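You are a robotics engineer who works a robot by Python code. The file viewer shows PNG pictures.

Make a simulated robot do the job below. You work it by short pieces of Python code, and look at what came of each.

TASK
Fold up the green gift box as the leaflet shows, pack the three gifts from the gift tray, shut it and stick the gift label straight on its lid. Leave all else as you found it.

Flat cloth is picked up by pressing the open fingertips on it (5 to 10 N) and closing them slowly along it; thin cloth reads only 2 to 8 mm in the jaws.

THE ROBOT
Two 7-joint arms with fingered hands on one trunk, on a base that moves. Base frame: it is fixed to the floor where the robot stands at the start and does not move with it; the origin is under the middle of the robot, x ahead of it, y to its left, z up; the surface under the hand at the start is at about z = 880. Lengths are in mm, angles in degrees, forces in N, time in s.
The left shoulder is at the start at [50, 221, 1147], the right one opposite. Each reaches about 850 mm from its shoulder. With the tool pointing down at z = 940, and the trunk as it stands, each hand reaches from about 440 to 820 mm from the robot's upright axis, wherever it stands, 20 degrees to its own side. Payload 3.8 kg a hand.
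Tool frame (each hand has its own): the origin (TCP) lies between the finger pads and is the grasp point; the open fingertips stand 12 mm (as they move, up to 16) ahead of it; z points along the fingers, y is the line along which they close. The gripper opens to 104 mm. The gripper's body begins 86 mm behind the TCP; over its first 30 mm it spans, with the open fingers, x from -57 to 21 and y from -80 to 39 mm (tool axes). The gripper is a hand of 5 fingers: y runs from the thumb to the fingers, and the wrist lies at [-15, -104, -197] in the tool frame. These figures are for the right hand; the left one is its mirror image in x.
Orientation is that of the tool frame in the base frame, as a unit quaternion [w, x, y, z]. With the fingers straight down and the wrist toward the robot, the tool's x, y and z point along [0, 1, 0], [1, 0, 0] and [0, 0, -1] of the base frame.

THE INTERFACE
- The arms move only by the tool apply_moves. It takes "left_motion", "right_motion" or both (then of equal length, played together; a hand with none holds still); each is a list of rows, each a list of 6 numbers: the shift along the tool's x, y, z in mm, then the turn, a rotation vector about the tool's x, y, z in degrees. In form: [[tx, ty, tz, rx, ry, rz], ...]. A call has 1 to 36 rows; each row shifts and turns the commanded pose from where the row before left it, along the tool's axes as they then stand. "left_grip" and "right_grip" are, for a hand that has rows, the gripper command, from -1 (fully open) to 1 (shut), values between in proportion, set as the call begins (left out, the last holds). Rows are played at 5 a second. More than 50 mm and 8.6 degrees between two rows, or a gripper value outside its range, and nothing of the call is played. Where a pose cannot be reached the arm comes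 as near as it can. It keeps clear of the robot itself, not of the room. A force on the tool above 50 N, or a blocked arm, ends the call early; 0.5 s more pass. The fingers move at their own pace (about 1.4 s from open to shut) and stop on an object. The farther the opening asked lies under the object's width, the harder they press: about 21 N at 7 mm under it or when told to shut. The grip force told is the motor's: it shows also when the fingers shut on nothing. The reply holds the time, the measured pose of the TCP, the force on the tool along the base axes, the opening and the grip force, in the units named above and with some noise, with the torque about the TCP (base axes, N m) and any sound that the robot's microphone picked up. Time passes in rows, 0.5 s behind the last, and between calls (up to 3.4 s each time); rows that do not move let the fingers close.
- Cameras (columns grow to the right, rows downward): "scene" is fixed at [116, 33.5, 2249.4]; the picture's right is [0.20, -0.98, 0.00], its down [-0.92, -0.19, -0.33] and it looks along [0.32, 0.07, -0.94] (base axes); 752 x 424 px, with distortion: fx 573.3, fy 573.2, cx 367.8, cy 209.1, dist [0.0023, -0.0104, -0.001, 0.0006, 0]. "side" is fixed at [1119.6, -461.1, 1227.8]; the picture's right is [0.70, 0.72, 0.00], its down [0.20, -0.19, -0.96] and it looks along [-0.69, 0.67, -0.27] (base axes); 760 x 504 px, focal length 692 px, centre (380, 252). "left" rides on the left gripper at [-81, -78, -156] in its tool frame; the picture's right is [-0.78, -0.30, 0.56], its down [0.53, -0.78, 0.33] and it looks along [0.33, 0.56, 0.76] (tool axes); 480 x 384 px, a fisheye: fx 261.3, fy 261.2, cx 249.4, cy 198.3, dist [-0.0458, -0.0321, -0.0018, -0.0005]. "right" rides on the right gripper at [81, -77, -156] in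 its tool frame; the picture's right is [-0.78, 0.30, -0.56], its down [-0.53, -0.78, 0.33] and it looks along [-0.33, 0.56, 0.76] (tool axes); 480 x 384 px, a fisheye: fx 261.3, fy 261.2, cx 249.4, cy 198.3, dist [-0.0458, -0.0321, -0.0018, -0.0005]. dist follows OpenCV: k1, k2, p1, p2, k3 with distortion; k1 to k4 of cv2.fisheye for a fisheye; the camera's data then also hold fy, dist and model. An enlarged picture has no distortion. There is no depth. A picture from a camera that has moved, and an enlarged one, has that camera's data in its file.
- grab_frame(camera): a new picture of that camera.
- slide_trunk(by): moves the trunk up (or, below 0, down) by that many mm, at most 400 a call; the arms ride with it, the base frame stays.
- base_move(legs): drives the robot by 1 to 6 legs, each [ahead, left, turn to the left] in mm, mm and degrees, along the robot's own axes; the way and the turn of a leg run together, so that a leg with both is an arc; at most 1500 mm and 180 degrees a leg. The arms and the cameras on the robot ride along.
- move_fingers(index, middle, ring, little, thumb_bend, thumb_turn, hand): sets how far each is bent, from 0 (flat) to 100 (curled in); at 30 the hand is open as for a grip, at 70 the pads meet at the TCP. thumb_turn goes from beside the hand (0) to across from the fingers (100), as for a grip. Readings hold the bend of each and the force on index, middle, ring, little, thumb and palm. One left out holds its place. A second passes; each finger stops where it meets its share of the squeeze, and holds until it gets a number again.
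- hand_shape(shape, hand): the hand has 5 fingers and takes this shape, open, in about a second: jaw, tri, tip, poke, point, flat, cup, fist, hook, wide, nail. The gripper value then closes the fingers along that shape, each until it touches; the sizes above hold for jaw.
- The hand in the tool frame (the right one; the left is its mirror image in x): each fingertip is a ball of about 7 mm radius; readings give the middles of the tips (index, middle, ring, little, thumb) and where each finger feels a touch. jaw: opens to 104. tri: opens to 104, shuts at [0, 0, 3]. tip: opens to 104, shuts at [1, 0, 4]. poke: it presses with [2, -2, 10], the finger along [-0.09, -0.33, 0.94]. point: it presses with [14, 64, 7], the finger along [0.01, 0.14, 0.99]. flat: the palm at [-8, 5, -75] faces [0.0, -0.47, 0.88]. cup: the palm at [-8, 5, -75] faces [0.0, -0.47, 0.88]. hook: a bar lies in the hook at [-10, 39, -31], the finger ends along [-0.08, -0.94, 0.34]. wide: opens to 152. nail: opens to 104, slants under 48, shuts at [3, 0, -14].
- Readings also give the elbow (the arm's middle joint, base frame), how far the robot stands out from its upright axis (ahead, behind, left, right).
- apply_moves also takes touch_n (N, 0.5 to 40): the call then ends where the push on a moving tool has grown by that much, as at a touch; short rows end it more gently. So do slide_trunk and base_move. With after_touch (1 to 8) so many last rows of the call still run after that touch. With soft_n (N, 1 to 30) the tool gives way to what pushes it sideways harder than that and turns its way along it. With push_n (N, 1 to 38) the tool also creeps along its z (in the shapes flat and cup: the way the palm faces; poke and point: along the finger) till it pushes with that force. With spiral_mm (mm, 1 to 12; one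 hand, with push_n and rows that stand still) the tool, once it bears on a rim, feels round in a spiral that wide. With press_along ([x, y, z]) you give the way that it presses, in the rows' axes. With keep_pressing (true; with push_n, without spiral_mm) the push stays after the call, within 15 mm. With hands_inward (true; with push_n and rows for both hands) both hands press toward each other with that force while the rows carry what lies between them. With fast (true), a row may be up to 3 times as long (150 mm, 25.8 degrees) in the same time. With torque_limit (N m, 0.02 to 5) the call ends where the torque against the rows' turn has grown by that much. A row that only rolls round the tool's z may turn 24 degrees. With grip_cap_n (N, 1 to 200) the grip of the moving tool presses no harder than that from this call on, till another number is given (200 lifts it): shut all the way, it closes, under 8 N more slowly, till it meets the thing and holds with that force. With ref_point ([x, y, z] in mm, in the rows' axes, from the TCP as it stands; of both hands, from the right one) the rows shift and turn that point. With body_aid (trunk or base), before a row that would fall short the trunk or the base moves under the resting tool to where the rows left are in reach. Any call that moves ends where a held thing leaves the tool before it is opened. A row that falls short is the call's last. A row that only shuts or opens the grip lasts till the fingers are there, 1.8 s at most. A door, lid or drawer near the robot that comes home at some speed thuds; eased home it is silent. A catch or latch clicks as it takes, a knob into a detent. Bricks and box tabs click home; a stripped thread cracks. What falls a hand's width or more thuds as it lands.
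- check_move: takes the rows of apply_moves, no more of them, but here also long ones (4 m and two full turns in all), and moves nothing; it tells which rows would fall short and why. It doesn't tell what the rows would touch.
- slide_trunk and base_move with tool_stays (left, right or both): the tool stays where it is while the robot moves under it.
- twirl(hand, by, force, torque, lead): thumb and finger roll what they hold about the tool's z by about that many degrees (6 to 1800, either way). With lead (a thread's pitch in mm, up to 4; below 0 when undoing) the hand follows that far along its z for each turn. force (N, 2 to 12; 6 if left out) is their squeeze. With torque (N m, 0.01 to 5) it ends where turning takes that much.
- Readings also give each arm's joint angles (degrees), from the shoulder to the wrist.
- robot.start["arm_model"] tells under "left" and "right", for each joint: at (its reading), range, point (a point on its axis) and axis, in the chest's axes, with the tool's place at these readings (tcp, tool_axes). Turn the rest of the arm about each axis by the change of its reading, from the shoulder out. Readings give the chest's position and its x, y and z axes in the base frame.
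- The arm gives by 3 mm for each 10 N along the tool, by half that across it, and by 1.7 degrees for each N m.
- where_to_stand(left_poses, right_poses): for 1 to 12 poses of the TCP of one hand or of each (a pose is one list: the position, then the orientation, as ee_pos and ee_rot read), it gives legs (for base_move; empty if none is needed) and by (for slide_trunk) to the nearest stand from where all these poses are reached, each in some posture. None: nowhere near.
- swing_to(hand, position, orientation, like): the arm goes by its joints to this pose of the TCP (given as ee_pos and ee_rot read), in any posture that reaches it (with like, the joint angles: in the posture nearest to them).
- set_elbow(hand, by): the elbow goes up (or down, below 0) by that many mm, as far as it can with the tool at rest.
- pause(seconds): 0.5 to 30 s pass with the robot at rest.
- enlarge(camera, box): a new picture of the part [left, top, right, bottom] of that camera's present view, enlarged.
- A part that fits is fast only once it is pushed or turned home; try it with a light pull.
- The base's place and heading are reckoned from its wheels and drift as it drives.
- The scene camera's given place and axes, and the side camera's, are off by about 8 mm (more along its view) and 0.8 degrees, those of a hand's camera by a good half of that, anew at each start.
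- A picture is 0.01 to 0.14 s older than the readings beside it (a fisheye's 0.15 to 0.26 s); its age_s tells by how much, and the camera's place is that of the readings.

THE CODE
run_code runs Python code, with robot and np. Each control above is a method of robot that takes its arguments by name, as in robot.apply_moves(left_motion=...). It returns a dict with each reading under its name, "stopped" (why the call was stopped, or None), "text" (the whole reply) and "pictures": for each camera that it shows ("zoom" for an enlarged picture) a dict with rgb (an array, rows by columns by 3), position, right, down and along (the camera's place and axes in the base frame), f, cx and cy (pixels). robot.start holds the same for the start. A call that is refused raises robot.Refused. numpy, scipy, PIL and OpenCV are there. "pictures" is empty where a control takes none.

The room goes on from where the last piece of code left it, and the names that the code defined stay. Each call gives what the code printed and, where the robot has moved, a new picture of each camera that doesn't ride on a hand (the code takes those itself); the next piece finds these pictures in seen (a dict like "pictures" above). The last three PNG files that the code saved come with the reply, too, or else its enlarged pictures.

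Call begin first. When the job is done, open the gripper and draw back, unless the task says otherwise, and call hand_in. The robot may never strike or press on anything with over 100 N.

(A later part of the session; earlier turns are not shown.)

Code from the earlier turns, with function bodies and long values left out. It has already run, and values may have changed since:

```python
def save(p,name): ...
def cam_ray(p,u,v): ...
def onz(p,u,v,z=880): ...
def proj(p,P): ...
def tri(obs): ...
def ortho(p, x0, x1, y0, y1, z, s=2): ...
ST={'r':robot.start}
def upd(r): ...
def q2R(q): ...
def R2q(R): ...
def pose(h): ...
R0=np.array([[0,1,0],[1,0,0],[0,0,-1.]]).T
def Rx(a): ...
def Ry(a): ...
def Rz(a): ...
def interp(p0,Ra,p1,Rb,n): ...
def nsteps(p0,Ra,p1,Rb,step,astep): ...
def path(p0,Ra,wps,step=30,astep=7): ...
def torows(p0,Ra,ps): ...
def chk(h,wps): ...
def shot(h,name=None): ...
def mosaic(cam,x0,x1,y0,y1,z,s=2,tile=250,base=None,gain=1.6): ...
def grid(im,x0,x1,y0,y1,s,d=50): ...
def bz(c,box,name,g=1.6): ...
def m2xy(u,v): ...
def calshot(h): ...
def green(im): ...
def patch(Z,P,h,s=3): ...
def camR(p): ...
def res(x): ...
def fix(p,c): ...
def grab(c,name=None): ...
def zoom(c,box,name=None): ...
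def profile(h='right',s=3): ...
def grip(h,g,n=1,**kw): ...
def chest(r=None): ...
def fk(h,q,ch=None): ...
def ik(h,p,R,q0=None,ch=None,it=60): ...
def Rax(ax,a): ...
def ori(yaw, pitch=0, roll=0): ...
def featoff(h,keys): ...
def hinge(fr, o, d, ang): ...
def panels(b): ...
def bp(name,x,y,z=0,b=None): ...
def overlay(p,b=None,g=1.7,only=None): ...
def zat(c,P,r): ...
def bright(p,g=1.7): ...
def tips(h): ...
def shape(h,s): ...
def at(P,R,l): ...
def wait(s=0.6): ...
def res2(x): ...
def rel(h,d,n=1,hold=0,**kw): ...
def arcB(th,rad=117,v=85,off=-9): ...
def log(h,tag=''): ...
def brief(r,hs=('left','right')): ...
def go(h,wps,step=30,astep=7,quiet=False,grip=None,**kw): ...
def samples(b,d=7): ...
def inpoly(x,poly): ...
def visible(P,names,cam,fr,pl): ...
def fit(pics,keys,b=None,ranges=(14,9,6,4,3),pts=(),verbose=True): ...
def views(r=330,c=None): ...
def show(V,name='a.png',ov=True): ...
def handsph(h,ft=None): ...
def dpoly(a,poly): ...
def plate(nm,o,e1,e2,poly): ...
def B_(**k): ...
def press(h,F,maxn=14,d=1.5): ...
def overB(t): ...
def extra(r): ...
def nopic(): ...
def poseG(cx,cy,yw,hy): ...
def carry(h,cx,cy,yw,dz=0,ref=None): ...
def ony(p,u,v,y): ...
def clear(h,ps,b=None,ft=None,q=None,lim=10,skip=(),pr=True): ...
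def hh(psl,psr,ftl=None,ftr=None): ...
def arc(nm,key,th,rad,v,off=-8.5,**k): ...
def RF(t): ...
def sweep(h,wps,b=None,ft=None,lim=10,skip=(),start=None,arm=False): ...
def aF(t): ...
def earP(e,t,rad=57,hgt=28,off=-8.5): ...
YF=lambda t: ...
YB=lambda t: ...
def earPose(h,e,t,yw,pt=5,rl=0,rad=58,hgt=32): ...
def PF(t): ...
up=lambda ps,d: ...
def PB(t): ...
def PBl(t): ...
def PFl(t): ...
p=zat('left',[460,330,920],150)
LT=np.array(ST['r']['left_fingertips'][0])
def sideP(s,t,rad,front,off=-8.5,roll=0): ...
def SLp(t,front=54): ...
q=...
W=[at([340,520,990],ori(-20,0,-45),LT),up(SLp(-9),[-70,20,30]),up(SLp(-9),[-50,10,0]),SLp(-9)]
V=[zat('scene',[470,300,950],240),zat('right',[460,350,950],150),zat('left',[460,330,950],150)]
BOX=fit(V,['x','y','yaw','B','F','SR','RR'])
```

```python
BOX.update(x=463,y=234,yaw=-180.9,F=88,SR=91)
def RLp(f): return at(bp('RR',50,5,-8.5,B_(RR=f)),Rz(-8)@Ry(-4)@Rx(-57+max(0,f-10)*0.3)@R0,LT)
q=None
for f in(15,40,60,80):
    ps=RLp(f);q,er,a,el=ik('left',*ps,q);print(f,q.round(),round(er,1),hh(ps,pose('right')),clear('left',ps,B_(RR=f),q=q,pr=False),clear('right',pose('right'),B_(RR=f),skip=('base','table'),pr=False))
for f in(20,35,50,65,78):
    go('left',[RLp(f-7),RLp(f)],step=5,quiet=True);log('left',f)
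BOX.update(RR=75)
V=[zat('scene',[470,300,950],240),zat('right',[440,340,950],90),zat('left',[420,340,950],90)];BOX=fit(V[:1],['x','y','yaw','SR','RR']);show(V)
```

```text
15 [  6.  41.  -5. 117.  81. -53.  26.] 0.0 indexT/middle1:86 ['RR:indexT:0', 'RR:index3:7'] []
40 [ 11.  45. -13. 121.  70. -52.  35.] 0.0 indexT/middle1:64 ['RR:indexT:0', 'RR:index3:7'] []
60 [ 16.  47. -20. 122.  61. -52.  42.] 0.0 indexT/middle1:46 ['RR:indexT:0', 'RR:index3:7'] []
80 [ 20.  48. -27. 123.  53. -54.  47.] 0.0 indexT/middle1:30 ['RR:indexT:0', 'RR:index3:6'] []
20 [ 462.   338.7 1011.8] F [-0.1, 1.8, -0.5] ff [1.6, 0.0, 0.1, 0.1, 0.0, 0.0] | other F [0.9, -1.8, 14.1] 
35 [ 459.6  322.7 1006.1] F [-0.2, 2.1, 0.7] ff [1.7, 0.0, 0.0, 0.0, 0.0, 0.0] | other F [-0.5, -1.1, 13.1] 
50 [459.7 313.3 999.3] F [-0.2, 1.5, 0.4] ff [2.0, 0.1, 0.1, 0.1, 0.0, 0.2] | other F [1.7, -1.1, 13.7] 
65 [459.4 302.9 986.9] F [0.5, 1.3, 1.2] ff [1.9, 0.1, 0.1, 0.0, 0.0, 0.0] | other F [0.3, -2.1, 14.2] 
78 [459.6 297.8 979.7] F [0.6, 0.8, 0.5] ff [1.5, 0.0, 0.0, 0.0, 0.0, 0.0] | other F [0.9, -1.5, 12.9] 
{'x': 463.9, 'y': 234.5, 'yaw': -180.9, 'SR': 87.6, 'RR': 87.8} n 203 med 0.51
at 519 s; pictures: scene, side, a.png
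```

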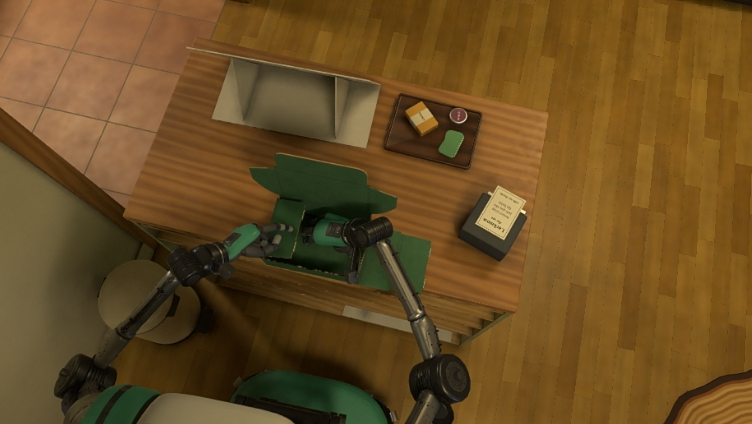

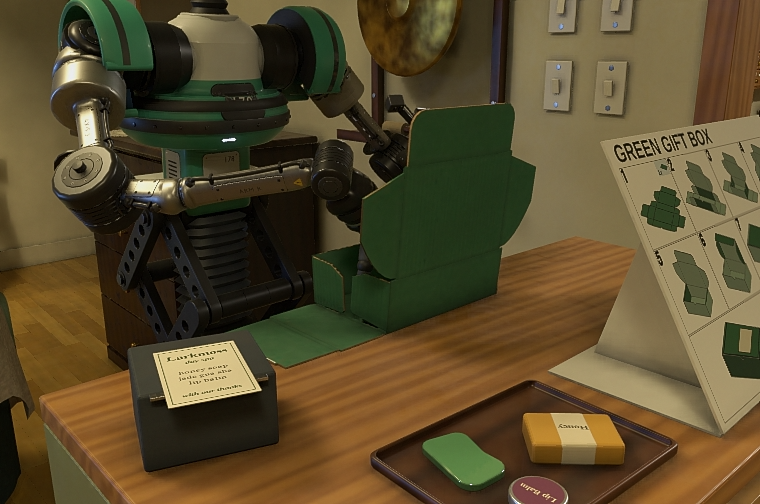

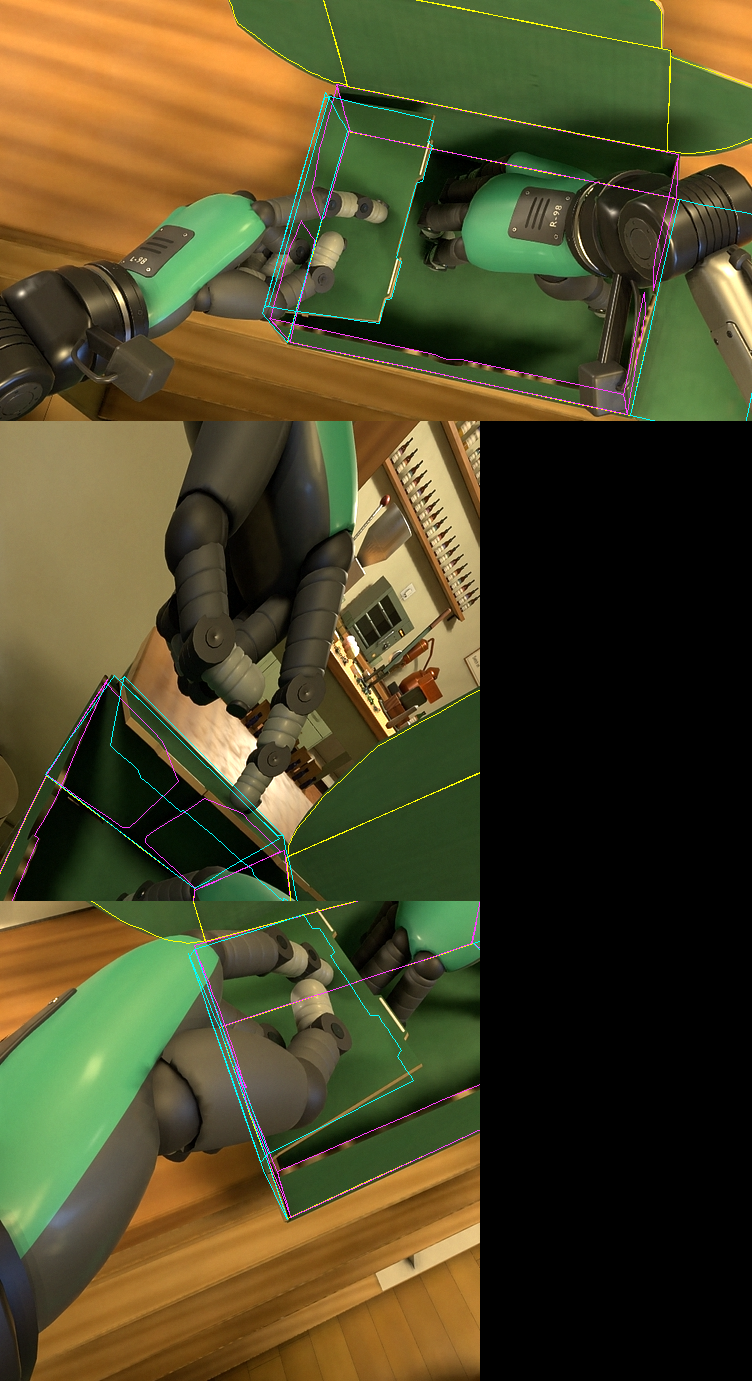

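```python
go('left',[RLp(f) for f in(60,40,15)]+[SLp(t,10) for t in(90,80,70,60)],step=8,quiet=True);log('left')
go('left',[up(pose('left'),[-40,50,40])],step=15,quiet=True)
rel('right',[0,0,20],3)
grip('right',0.85,1,grip_cap_n=200)
HR=(np.array([462,188,892.]),ori(84))
sweep('right',[up(HR,[0,0,12]),HR],skip=('base','table'))
go('right',[up(HR,[0,0,12])],step=10,quiet=True);go('right',[up(HR,[0,0,2])],step=3,quiet=True);press('right',10)
BOX.update(SR=58,RR=25)
V=[zat('scene',[470,300,950],260),zat('right',[460,370,950],150),zat('left',[460,370,930],150)];BOX=fit(V,['x','y','yaw','SR','RR'],ranges=(25,18,12,8,5,3));show(V[:2])
```

```text
[459.3 420.  989.3] F [-0.3, 1.1, 0.1] ff [0.0, 0.0, 0.0, 0.0, 0.0, 0.0] | other F [0.9, -1.4, 13.3] 
  sweep right {}
press right [1.6, -0.1, 12.1] [0.0, 0.0, 0.1, 0.0, 12.8, 0.0] [890.8 890.1 893.9 905.9 890.9] 
{'x': 463.7, 'y': 234.4, 'yaw': -180.8, 'SR': 69.9, 'RR': 47.7} n 804 med 0.56
at 540 s; pictures: scene, side, a.png
```

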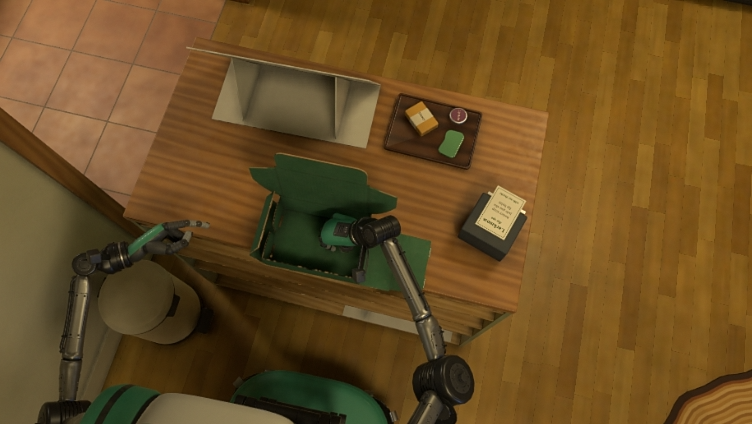

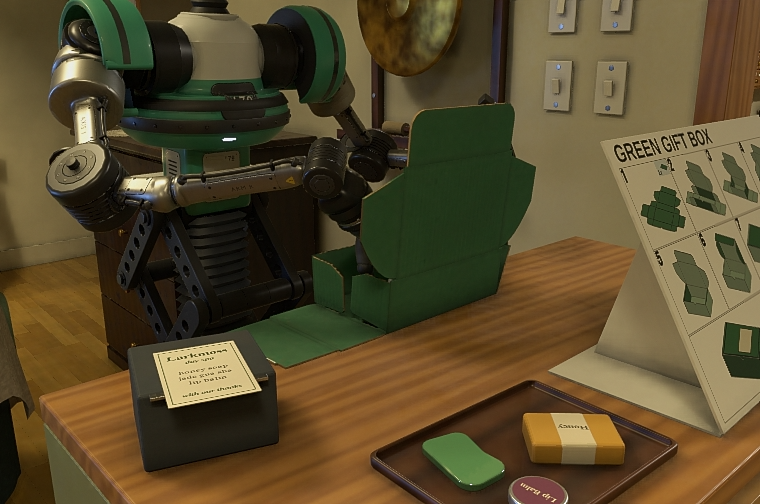

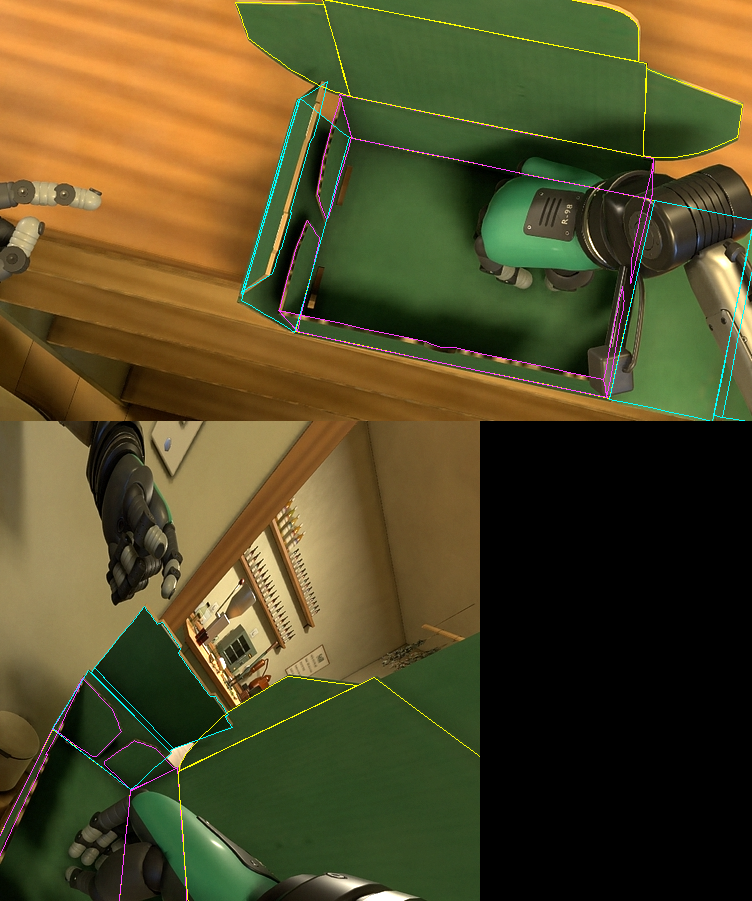

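```python
go('left',[([430,500,1060],ori(-70,20))],step=20,quiet=True)
shape('left','jaw');JT={}
for g in(-1,-0.6,-0.2,0.2,0.6,0.85):
    r=grip('left',g,2,grip_cap_n=200);JT[g]=np.array(r['left_fingertips']);print(g,r['left_opening'],r['left_fingertips'])
grip('left',-1,2)
GS=np.array(list(JT));JA=np.array([JT[g] for g in GS])
def jaw(h,g):
    ft=np.array([[np.interp(g,GS,JA[:,i,j]) for j in range(3)] for i in range(5)])
    if h=='right': ft[:,0]*=-1
    return ft
def rollplan(h,s,phi,rho,ts,th,outer=90):
    # finger on the inner panel at rho; thumb at inward distance ts and height th from the side crease
    b=B_(**{'S'+s:outer,'R'+s:phi});sn=1 if s=='L' else -1
    Pf=bp('R'+s,rho,0,-8.3,b);Pt=bp('base',0,sn*(115-ts),th,b)
    d=Pf-Pt;D=np.linalg.norm(d);pitch=np.degrees(np.arcsin(d[2]/D))
    g=float(np.interp(-D,-(JA[:,:2,1].mean(1)-JA[:,4,1]),GS));ft=jaw(h,g)
    R=ori(BOX['yaw']+180+(90 if s=='L' else -90),pitch)
    l=ft[:2].mean(0);l[0]=ft[1,0]*0.6
    return at(Pf,R,l),g,ft,pitch,b
PL=[(28,55,-70,55,70),(48,55,-55,55,90),(65,55,-35,55,90),(78,55,-20,55,90),(90,55,-12,55,90),(100,55,-10.5,53,90),(110,55,-10.5,50,90),(120,54,-10.5,47,90),(130,53,-10.5,44,90),(140,52,-10.5,40,90),(150,51,-10.5,36,90),(160,50,-10.5,33,90),(170,49,-10.5,31,90),(180,48,-10.5,30,90)]
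PL[0]=(48,55,-100,70,68)
q=None
for x in PL:
    ps,g,ft,pt,b=rollplan('left','R',*x);q,er,a,el=ik('left',*ps,q)
    print(x[0],ps[0],round(g,2),round(pt),q.round(),round(er,1),hh(ps,pose('right'),ft),clear('left',ps,b,ft,q=q,pr=False,lim=6))
```

```text
-1 98.1 [[-6.4, 56.0, 3.5], [11.0, 59.6, 4.3], [28.3, 58.4, 1.4], [43.5, 53.8, -17.1], [0.3, -59.2, 2.0]]
-0.6 87.3 [[-6.7, 47.7, 5.4], [11.2, 48.3, 3.8], [28.0, 50.0, 0.8], [42.9, 48.2, -14.3], [0.4, -48.3, 2.9]]
-0.2 62.1 [[-6.2, 38.1, 4.2], [11.7, 36.8, 3.0], [28.4, 38.9, 1.1], [42.1, 40.5, -12.2], [0.4, -39.5, 2.5]]
0.2 41.9 [[-5.9, 27.8, 3.1], [10.7, 28.2, 3.9], [27.9, 28.3, 1.0], [43.0, 30.3, -12.3], [0.4, -28.7, 2.9]]
0.6 20.4 [[-5.8, 16.7, 4.4], [10.2, 16.8, 3.7], [27.9, 18.5, 1.0], [43.1, 20.1, -11.8], [0.0, -17.8, 3.0]]
0.85 9.6 [[-5.3, 7.5, 2.6], [10.4, 9.3, 3.2], [27.8, 12.1, 0.9], [42.1, 13.0, -11.1], [-1.3, -6.1, 0.8]]
48 [459.6 406.8 984.2] -0.79 33 [ 44.  36. -23.  71. 112. -89. -78.] 0.0 middleT/index1:126 ['RR:middleT:-1', 'RR:indexT:0']
48 [459.  359.9 973.9] -0.96 36 [ 41.  31. -23.  73. 110. -85. -77.] 0.0 middleT/index1:77 ['RR:middleT:-1', 'RR:indexT:0']
65 [458.7 344.4 967.9] -0.69 33 [ 42.  31. -25.  75. 108. -83. -75.] 0.0 indexT/index1:63 ['RR:indexT:-1', 'RR:middleT:0']
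78 [458.3 333.1 962.1] -0.41 30 [ 43.  31. -29.  76. 106. -81. -73.] 0.0 indexT/index1:55 ['RR:indexT:-1', 'RR:middleT:0']
90 [458.1 326.4 956.1] -0.22 24 [ 46.  33. -34.  78. 103. -79. -70.] 0.0 middle2/middle1:50 ['FR:thumbT:3', 'SR:thumbT:3', 'RR:indexT:-1', 'RR:middleT:0']
100 [458.1 324.8 950. ] -0.15 18 [ 49.  34. -39.  80. 101. -77. -67.] 0.0 middle2/middle1:46 ['FR:thumbT:2', 'SR:thumbT:1', 'RR:indexT:-0', 'RR:middleT:-0']
110 [458.2 325.  943.5] -0.1 13 [ 53.  35. -45.  80.  99. -76. -64.] 0.0 middle2/middle1:45 ['FR:thumbT:2', 'SR:thumbT:1', 'RR:indexT:-0', 'RR:middleT:-0']
120 [458.4 326.5 937.3] -0.01 9 [ 56.  36. -50.  81.  97. -75. -62.] 0.0 middle1/middle1:43 ['FR:thumbT:2', 'SR:thumbT:1', 'RR:middleT:-0', 'RR:indexT:-0']
130 [458.5 328.8 931.6] 0.09 4 [ 59.  37. -54.  81.  96. -75. -60.] 0.0 middle1/middle1:44 ['FR:thumbT:2', 'SR:thumbT:1', 'RR:middleT:-0', 'RR:indexT:-0']
140 [458.8 331.7 925.9] 0.21 2 [ 61.  37. -58.  81.  95. -74. -58.] 0.0 middle1/middle1:47 ['FR:thumbT:1', 'SR:thumbT:1', 'RR:middleT:-0', 'RR:indexT:-0']
150 [458.9 335.  921.1] 0.34 -1 [ 63.  37. -60.  81.  94. -74. -58.] 0.0 middle1/middle1:52 ['FR:thumbT:1', 'SR:thumbT:1', 'RR:indexT:-0', 'RR:middleT:-0']
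160 [459.1 338.6 917.4] 0.48 -3 [ 64.  37. -62.  81.  94. -74. -57.] 0.0 middle1/middle1:57 ['FR:thumbT:1', 'SR:thumbT:1', 'RR:indexT:-0', 'RR:middleT:-0']
170 [459.2 342.6 914.9] 0.62 -6 [ 66.  37. -65.  81.  93. -74. -55.] 0.0 middle1/index1:61 ['FR:thumbT:1', 'SR:thumbT:1', 'RR:indexT:-0', 'RR:middleT:-0']
180 [459.2 347.2 913.1] 0.72 -9 [ 68.  37. -68.  81.  91. -75. -54.] 0.0 middle1/index1:62 ['FR:thumbT:1', 'FR:indexT:5', 'BR:middleT:4', 'SR:thumbT:1', 'SR:indexT:5', 'RR:indexT:-1', 'RR:middleT:0']
at 554 s; pictures: scene, side
```

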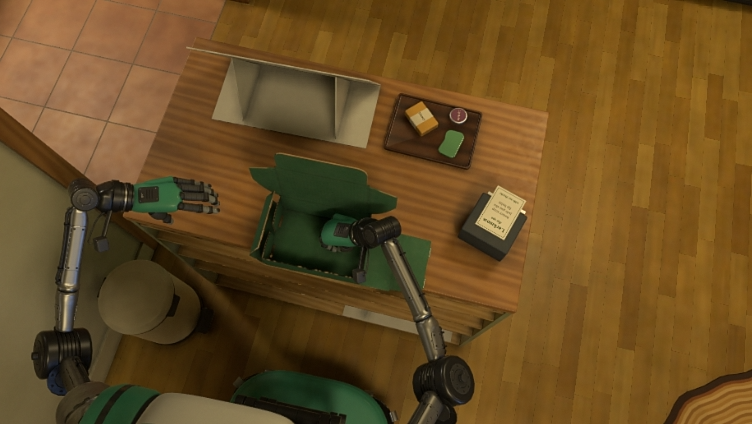

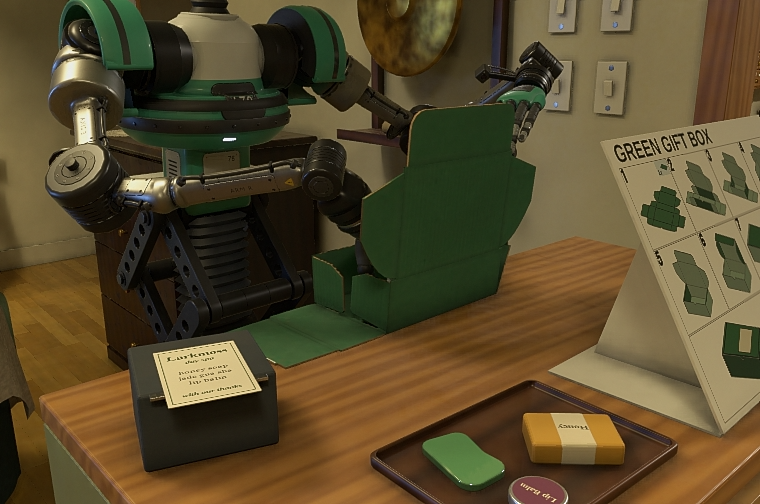

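```python
def rollstep(h,s,x,cap=8):
    ps,g,ft,pt,b=rollplan(h,s,*x)
    r=go(h,[ps],step=4,astep=2.5,quiet=True,grip=g,grip_cap_n=cap)
    T=tips(h);Rb,tb=panels(BOX)[0]['base'];L=(T-tb)@Rb;sn=1 if s=='L' else -1
    o='left' if h=='right' else 'right'
    print(x[0],'idx',np.array([115-sn*L[0,1],L[0,2]]),'th',np.array([115-sn*L[4,1],L[4,2]]),'open',r[h+'_opening'],'F',r[h+'_ft_force'],'ff',r[h+'_finger forces'],'oth',r[o+'_ft_force'])
    return r
ps,g,ft,pt,b=rollplan('left','R',*PL[0])
W=[up(ps,[0,40,25]),up(ps,[0,10,4])];sweep('left',W,arm=True)
go('left',W,step=12,quiet=True)
for x in [PL[0],(48,55,-75,62,80)]+PL[1:8]: rollstep('left','R',x)
BOX.update(SR=90,RR=120)
V=[zat('scene',[470,300,950],200),zat('right',[450,330,930],100),zat('left',[440,330,930],100)];show(V)
```

```text
sweep left {}
48 idx [ -9.2 126.5] th [-94.   71.4] open 96.2 F [0.0, 0.5, -0.4] ff [0.1, 0.0, 0.0, 0.0, 0.1, 0.1] oth [1.1, 0.2, 10.6]
48 idx [ 16.5 126. ] th [-76.2  62.3] open 96.9 F [-0.4, 0.3, -0.2] ff [0.1, 0.3, 0.0, 0.1, 0.1, 0.0] oth [0.5, 0.1, 10.8]
48 idx [ 37.7 124.7] th [-58.3  58.8] open 95.6 F [0.0, 0.8, 0.0] ff [0.1, 0.5, 0.0, 0.0, 0.1, 0.0] oth [0.9, 1.0, 10.3]
65 idx [ 49.  110.6] th [-36.2  55.2] open 85.7 F [0.0, 0.6, 1.0] ff [0.0, 0.6, 0.1, 0.0, 0.0, 0.0] oth [0.3, 0.7, 10.7]
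78 idx [57.8 97.8] th [-19.4  55.1] open 72.1 F [-0.2, -0.3, 1.2] ff [0.0, 1.0, 0.0, 0.0, 0.1, 0.0] oth [-0.5, 0.0, 11.1]
90 idx [59.8 87.4] th [-11.6  57.5] open 64.3 F [1.0, -0.3, 0.9] ff [0.0, 1.6, 0.1, 0.0, 0.0, 0.0] oth [0.0, 1.7, 11.0]
100 idx [55.1 77.5] th [-11.5  56.4] open 56.3 F [-0.8, 0.5, 2.3] ff [0.2, 1.6, 0.0, 0.0, 1.5, 0.0] oth [0.4, 0.2, 10.6]
110 idx [60.8 64.5] th [-11.1  48.7] open 59.2 F [-0.2, 2.0, 2.7] ff [0.3, 1.3, 0.0, 0.0, 1.8, 0.0] oth [1.6, -0.8, 10.5]
120 idx [52.9 56.7] th [-10.2  48.4] open 50.3 F [0.4, 1.3, 0.9] ff [0.9, 0.9, 0.1, 0.0, 3.8, 0.1] oth [0.4, -0.3, 11.3]
at 568 s; pictures: scene, side, a.png
```

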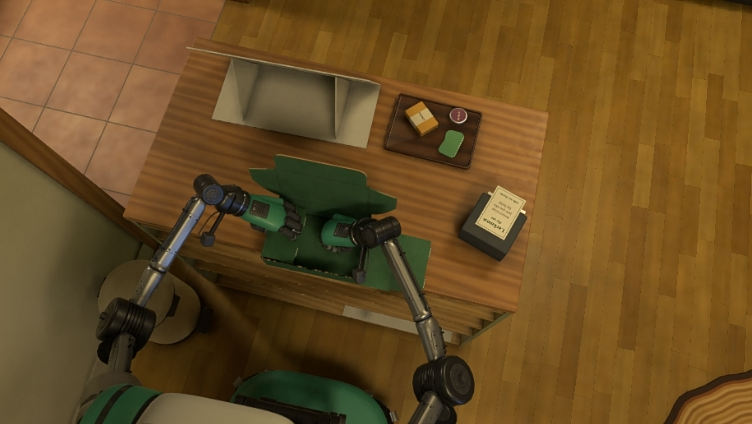

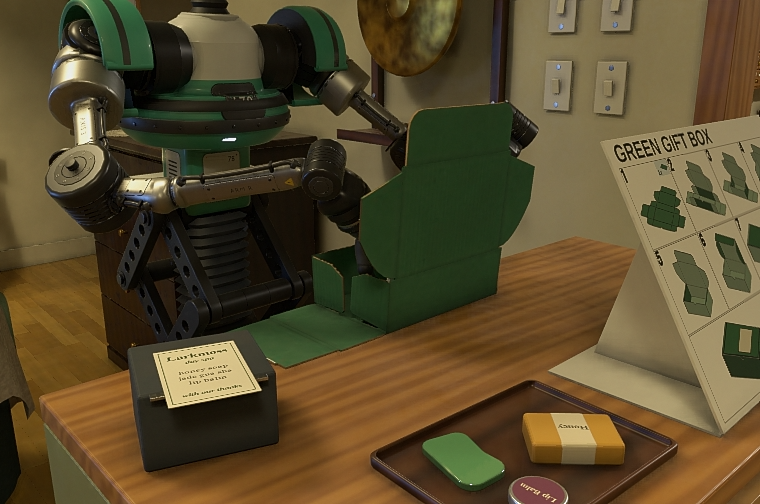

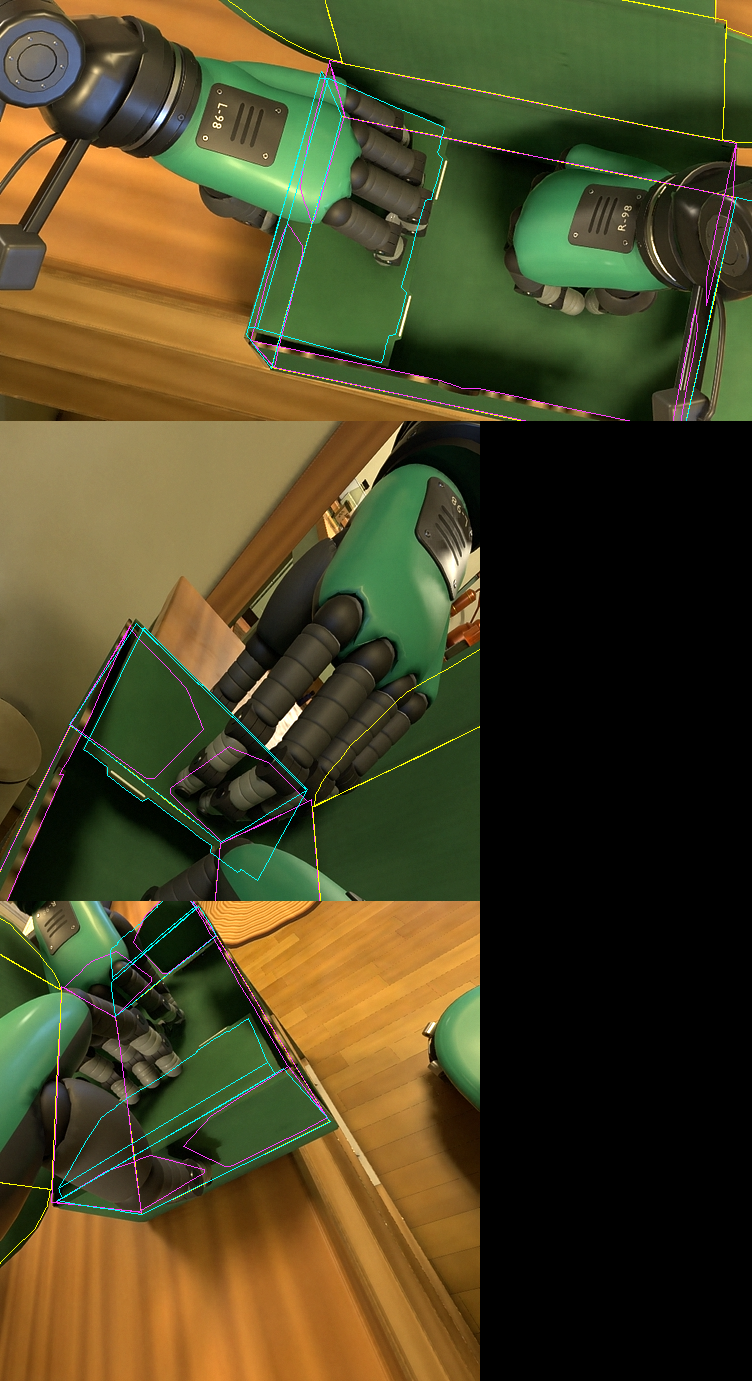

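```python
for x in PL[8:]: r=rollstep('left','R',x,cap=10)
r=wait(0.6);extra(r)
BOX.update(SR=90,RR=180)
V=[zat('scene',[465,320,920],130),zat('right',[440,340,900],70)];show(V,ov=False)
```

```text
130 idx [50.8 49.4] th [-9.6 46. ] open 45.1 F [-0.6, 1.5, 4.1] ff [1.1, 0.9, 0.0, 0.0, 3.3, 0.0] oth [1.3, 0.6, 10.7]
140 idx [40.6 41.7] th [-11.3  41.7] open 39.1 F [-0.3, 2.5, 3.2] ff [1.7, 0.1, 0.2, 0.0, 3.0, 0.0] oth [0.7, -0.7, 9.9]
150 idx [34.6 33.9] th [-10.5  36.2] open 34.3 F [0.7, 5.3, 4.9] ff [2.3, 0.3, 0.1, 0.0, 7.4, 0.1] oth [1.0, -0.7, 10.5]
160 idx [31.1 31.5] th [-8.7 33.9] open 30.5 F [-1.4, 3.9, 4.4] ff [2.0, 0.3, 0.1, 0.0, 7.3, 0.0] oth [0.4, 0.0, 9.8]
170 idx [25.8 28.5] th [-9.3 33.8] open 24.1 F [1.8, 0.3, 6.8] ff [5.4, 1.5, 1.1, 0.0, 7.9, 0.0] oth [1.9, -0.1, 10.6]
180 idx [24.9 29.4] th [-10.1  35.8] open 22.9 F [0.8, -8.6, 8.3] ff [7.9, 5.6, 2.6, 0.0, 6.1, 0.0] oth [1.5, 1.5, 10.7]
at 574 s; pictures: scene, side, a.png
```

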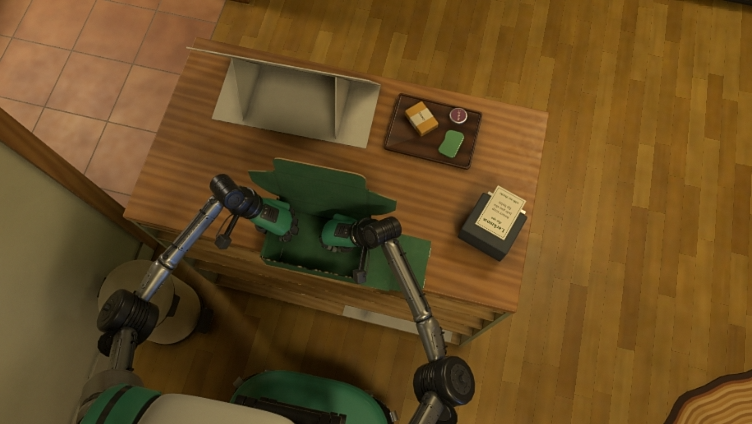

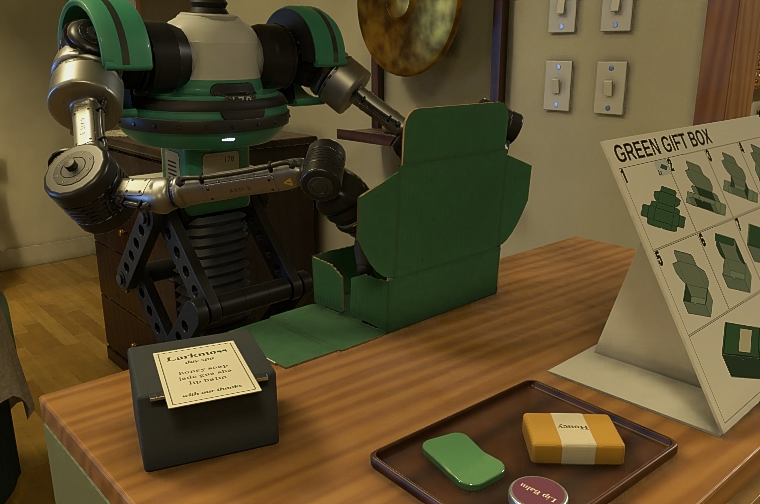

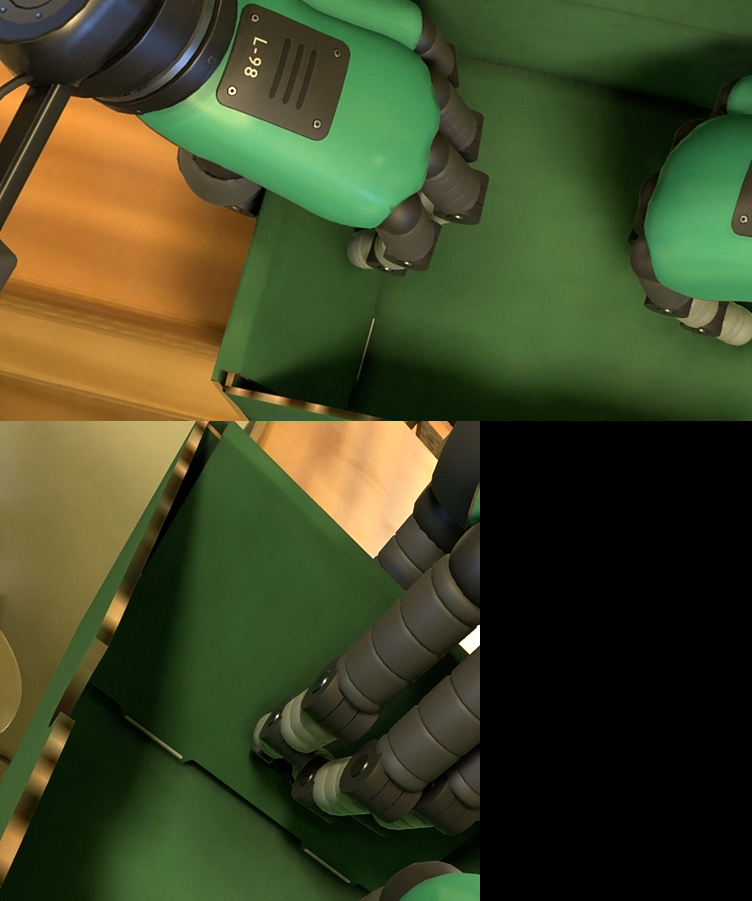

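```python
def st(h,s,tag=''):
    r=ST['r'];T=tips(h);Rb,tb=panels(BOX)[0]['base'];L=(T-tb)@Rb;sn=1 if s=='L' else -1;o='left' if h=='right' else 'right'
    print(tag,'idx',np.array([115-sn*L[0,1],L[0,2]]),'mid',np.array([115-sn*L[1,1],L[1,2]]),'th',np.array([115-sn*L[4,1],L[4,2]]),'open',r[h+'_opening'],'gf',r[h+'_finger_force'],'F',r[h+'_ft_force'],'ff',r[h+'_finger forces'],'oth',r[o+'_ft_force']);extra(r)
rel('left',[0,-3,2.5],2,2);st('left','R')
for cap in(14,18,22):
    r=grip('left',0.9,3,grip_cap_n=cap);st('left','R',cap)
    if r['left_opening']<14: break
V=[zat('scene',[465,320,920],130),zat('right',[440,340,900],70)];show(V,ov=False)
```

```text
idx [22.1 27.4] mid [23.8 29. ] th [-11.4  35.4] open 22.7 gf 10.3 F [0.8, -3.9, 4.7] ff [6.5, 3.0, 2.3, 0.1, 6.6, 0.1] oth [0.0, 0.4, 10.4]
14 idx [22.6 28.6] mid [23.9 28.8] th [-10.2  34.6] open 23.7 gf 14.1 F [1.3, -3.7, 4.5] ff [7.3, 4.9, 2.4, 0.0, 10.2, 0.1] oth [-0.4, -0.7, 10.3]
18 idx [21.5 28.2] mid [23.1 29.5] th [-10.1  34.9] open 20.6 gf 17.4 F [0.7, -2.9, 5.9] ff [10.8, 6.4, 1.6, 0.0, 13.8, 0.0] oth [0.1, 1.2, 10.2]
22 idx [21.4 28. ] mid [23.  29.3] th [-10.2  34.7] open 20.1 gf 21.4 F [1.1, -4.0, 4.6] ff [11.2, 7.2, 1.6, 0.0, 15.6, 0.1] oth [1.4, 0.8, 10.3]
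at 578 s; pictures: scene, side, a.png
```

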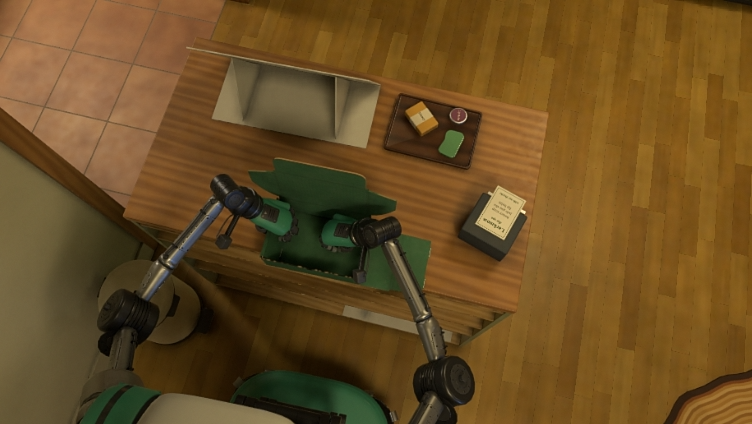

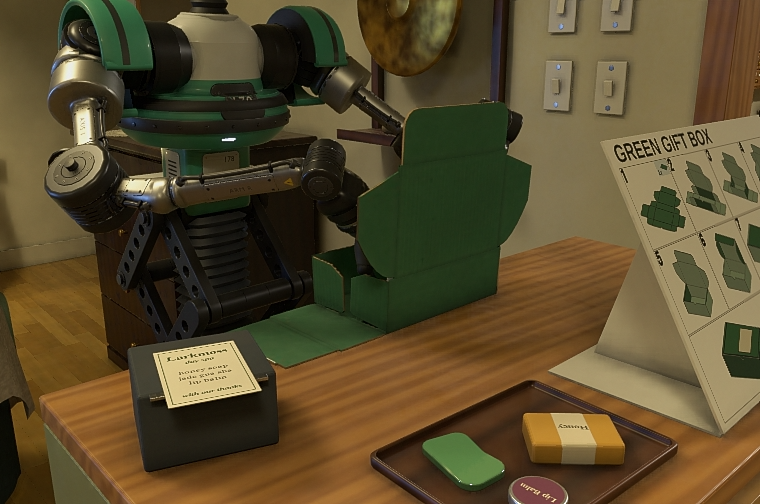

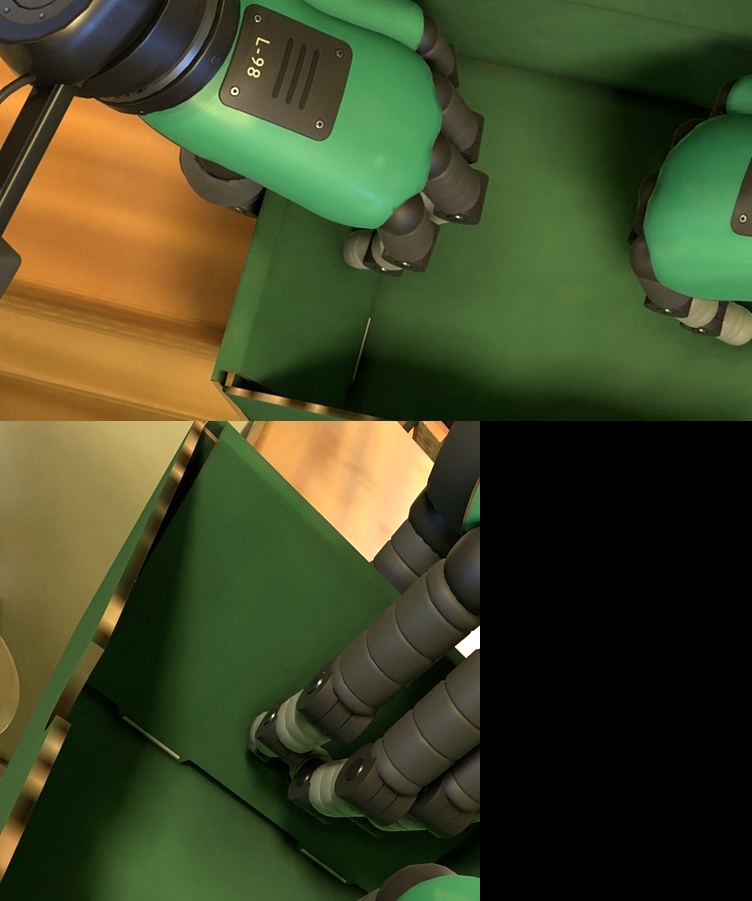

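```python
bright(zat('right',[424,332,885],28),2.6).save('a.png')
bright(zat('right',[392,346,950],28),2.2).save('b.png')
bright(zat('left',[392,346,935],50),2.2).save('c.png')
```

```text
at 578 s; pictures: a.png, b.png, c.png
```

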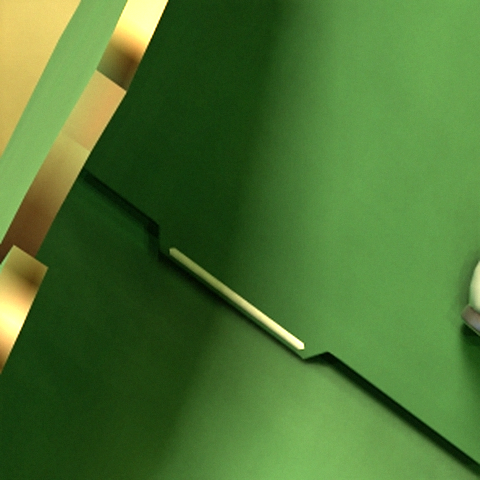

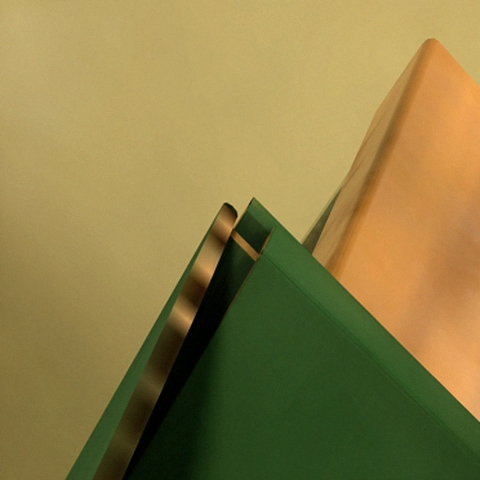

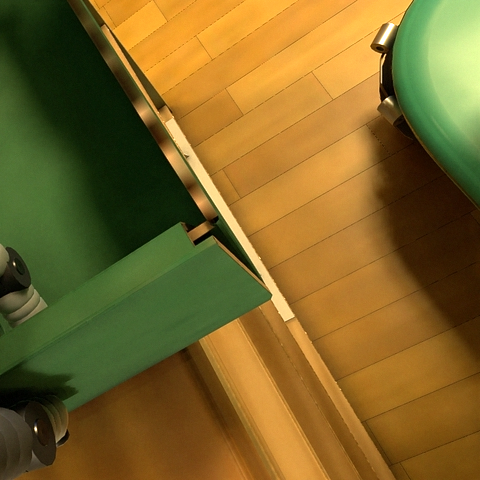

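```python
pa=zat('right',[424,332,885],28);pb=zat('right',[392,346,950],28);pc=zat('left',[392,346,935],50);psn=zat('scene',[420,335,915],60)
def loc(P):
    Rb,tb=panels(BOX)[0]['base'];return (P-tb)@Rb
print('tab',loc(onz(pa,171,251,884.5)),loc(onz(pa,303,347,884.5)))
print('outer top',loc(tri([(pb,253,198),(pc,213,235)])[0]),tri([(pb,253,198),(pc,213,235)])[1])
print('inner top',loc(tri([(pb,274,229),(pc,183,222)])[0]),tri([(pb,274,229),(pc,183,222)])[1])
print('outer bottom',loc(onz(pc,271,297,881)))
bright(psn,2.2).save('a.png')
```

```text
tab [ 50.9 -87.9   2.9] [ 28.3 -88.3   2.9]
outer top [  77.1 -116.8   74.4] [np.float64(0.6928271240998723), np.float64(0.6928271240998605)]
inner top [  73.2 -111.2   75.6] [np.float64(0.8351660621903665), np.float64(0.8351660621903106)]
outer bottom [  76.5 -117.3   -0.6]
at 578 s; pictures: a.png
```

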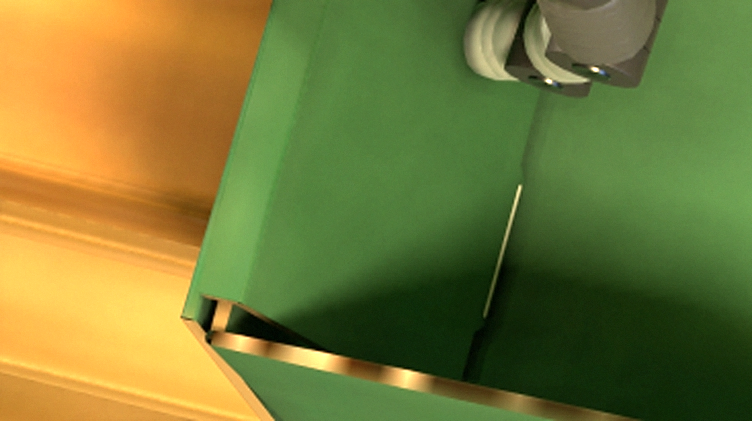

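```python
BOX.update(RR=166,SR=90,x=465,y=232.6)
for rho,th in((58,18),(61,13),(63,11)):
    ps,g,ft,pt,b=rollplan('left','R',165,rho,-11,th);print(rho,ps[0],round(g,2),round(pt),clear('left',ps,b,ft,pr=False,lim=5))
    ps,g,ft,pt,b=rollplan('left','R',180,rho,-11,th);print(rho,ps[0],round(g,2),round(pt),clear('left',ps,b,ft,pr=False,lim=5))
print(ST['r']['text'])
```

```text
58 [460.4 338.5 905. ] 0.5 4 ['FR:thumbT:2', 'SR:thumbT:2', 'RR:indexT:-0', 'RR:middleT:-0']
58 [460.5 346.  902.1] 0.71 -5 ['FR:thumbT:2', 'FR:indexT:5', 'BR:middleT:4', 'SR:thumbT:1', 'RR:indexT:-1', 'RR:middleT:0']
61 [460.4 338.3 901. ] 0.48 7 ['FR:thumbT:2', 'SR:thumbT:2', 'RR:indexT:-0', 'RR:middleT:-0']
61 [460.5 346.3 898.1] 0.72 0 ['base:indexT:4', 'base:middleT:5', 'FR:thumbT:2', 'FR:indexT:5', 'BR:middleT:4', 'SR:thumbT:1', 'RR:indexT:-1', 'RR:middleT:0']
63 [460.3 338.1 899. ] 0.47 7 ['FR:thumbT:2', 'SR:thumbT:2', 'RR:indexT:-0', 'RR:middleT:-0']
63 [460.5 346.3 896.1] 0.72 0 ['base:indexT:2', 'base:middleT:3', 'FR:thumbT:2', 'FR:indexT:5', 'BR:middleT:4', 'SR:thumbT:1', 'RR:indexT:-1', 'RR:middleT:0']
time: 577.5
left_ee_pos: [459.1, 343.0, 916.0]
left_ee_rot: [-0.076, 0.997, -0.006, -0.001]
left_ft_force: [1.1, -4.0, 4.6]
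left_mean force: [0.26, -4.26, 5.46]
left_wrist_torque: [-0.18, 0.0, -0.09]
left_opening: 20.1
left_finger_force: 21.4
left_shape: jaw
left_bend: [64.0, 63.0, 65.0, 66.0, 62.0, 100.0]
left_finger forces: [11.2, 7.2, 1.6, 0.0, 15.6, 0.1]
left_fingertips: [[-6.2, 15.7, 4.1], [11.1, 17.2, 2.5], [26.7, 15.0, -1.0], [42.8, 14.7, -12.1], [0.7, -16.5, 2.2]]
left_touch: [[-6.0, 12.2, 5.3], [14.3, 13.8, 9.4], [26.8, 10.4, 1.9], -, [1.5, -12.3, 2.2]]
left_joint angles: [51.5, 25.9, -39.5, 81.1, 70.7, -91.1, -55.4]
left_elbow: [191.3, 562.2, 1053.5]
right_ee_pos: [459.9, 188.9, 894.6]
right_ee_rot: [0.0, 0.053, 0.999, 0.001]
right_ft_force: [1.4, 0.8, 10.3]
right_mean force: [0.57, 0.75, 10.58]
right_wrist_torque: [0.03, 0.1, 0.01]
right_opening: 8.4
right_finger_force: 1.1
right_shape: jaw
right_bend: [70.0, 69.0, 67.0, 67.0, 67.0, 100.0]
right_finger forces: [4.4, 1.9, 0.0, 0.0, 4.2, 0.0]
right_fingertips: [[5.4, 7.1, 3.4], [-10.8, 9.5, 3.5], [-26.8, 11.0, 0.2], [-42.3, 12.9, -11.8], [0.3, -7.3, 0.8]]
right_touch: [[9.3, 8.2, 11.0], [-7.0, 6.6, 11.8], -, -, [3.7, -9.7, 10.9]]
right_joint angles: [52.1, 25.5, -48.4, 80.4, 76.6, -74.5, -48.3]
right_elbow: [191.4, -96.2, 1053.9]
left joints allow a turn about the tool's z of: [110.0, -160.0]
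trunk travel left (down, up): [-294.0, 163.0]
robot x, y, heading: [-56.0, 232.8, -0.0]
stands out: [581.0, 362.0, 410.0, 407.0]
chest position: [-65.4, 231.7, 1222.4]
chest axes: [[0.9976, -0.0022, -0.0696], [0.0022, 1.0, 0.0005], [0.0696, -0.0006, 0.9976]]
at 578 s; pictures: none, as the robot has not moved
```

```python
r=grip('left',0.25,2,grip_cap_n=8);st('left','R')
ps,g,ft,pt,b=rollplan('left','R',160,61,-13,12);print(g,pt)
go('left',[ps],step=3,astep=2,quiet=True);st('left','R')
go('left',[ps],step=3,astep=2,quiet=True,grip=g);st('left','R')
for phi,cap in((166,10),(170,16),(174,22)):
    ps,g,ft,pt,b=rollplan('left','R',phi,61,-10,12)
    r=go('left',[ps],step=1.5,astep=1,quiet=True,grip=0.9,grip_cap_n=cap);r=grip('left',0.9,2);st('left','R',phi)
V=[zat('scene',[440,320,920],90),zat('right',[440,340,900],70)];show(V,ov=False)
```

```text
idx [30.4 26.8] mid [31.7 26.6] th [-22.9  36. ] open 40.8 gf 0.1 F [-0.2, -0.9, 0.0] ff [0.9, 0.2, 0.0, 0.0, 0.0, 0.0] oth [0.8, 0.2, 10.1]
0.35105326851575147 10.199927925462232
 idx [35.4 18.8] mid [36.  18.7] th [-18.1  10.8] open 39.1 gf 0.1 F [-0.2, 0.3, 0.0] ff [0.3, 0.3, 0.0, 0.0, 0.0, 0.0] oth [-0.1, -0.1, 11.9]
 idx [29.5 19.6] mid [32.  20.8] th [-12.3  13.1] open 34.8 gf 7.0 F [-0.8, 3.0, -0.1] ff [0.9, 0.0, 0.1, 0.0, 4.1, 0.1] oth [0.0, -1.1, 11.4]
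166 idx [24.7 18.3] mid [27.5 17.9] th [-13.   13.9] open 26.8 gf 9.9 F [-0.4, 5.4, 0.1] ff [2.3, 0.2, 0.8, 0.1, 8.2, 0.1] oth [0.0, -2.3, 10.7]
170 idx [25.1 16.9] mid [26.1 18.4] th [-12.6  13.7] open 23.8 gf 16.0 F [-0.8, 6.4, 1.3] ff [6.5, 1.8, 0.8, 0.0, 13.9, 0.0] oth [0.4, -1.9, 11.8]
174 idx [23.2 15.2] mid [23.8 15.5] th [-11.1  11.7] open 19.4 gf 20.8 F [-3.1, 4.4, 4.0] ff [10.6, 4.7, 0.9, 0.1, 19.0, 0.0] oth [1.6, -1.2, 10.6]
at 587 s; pictures: scene, side, a.png
```

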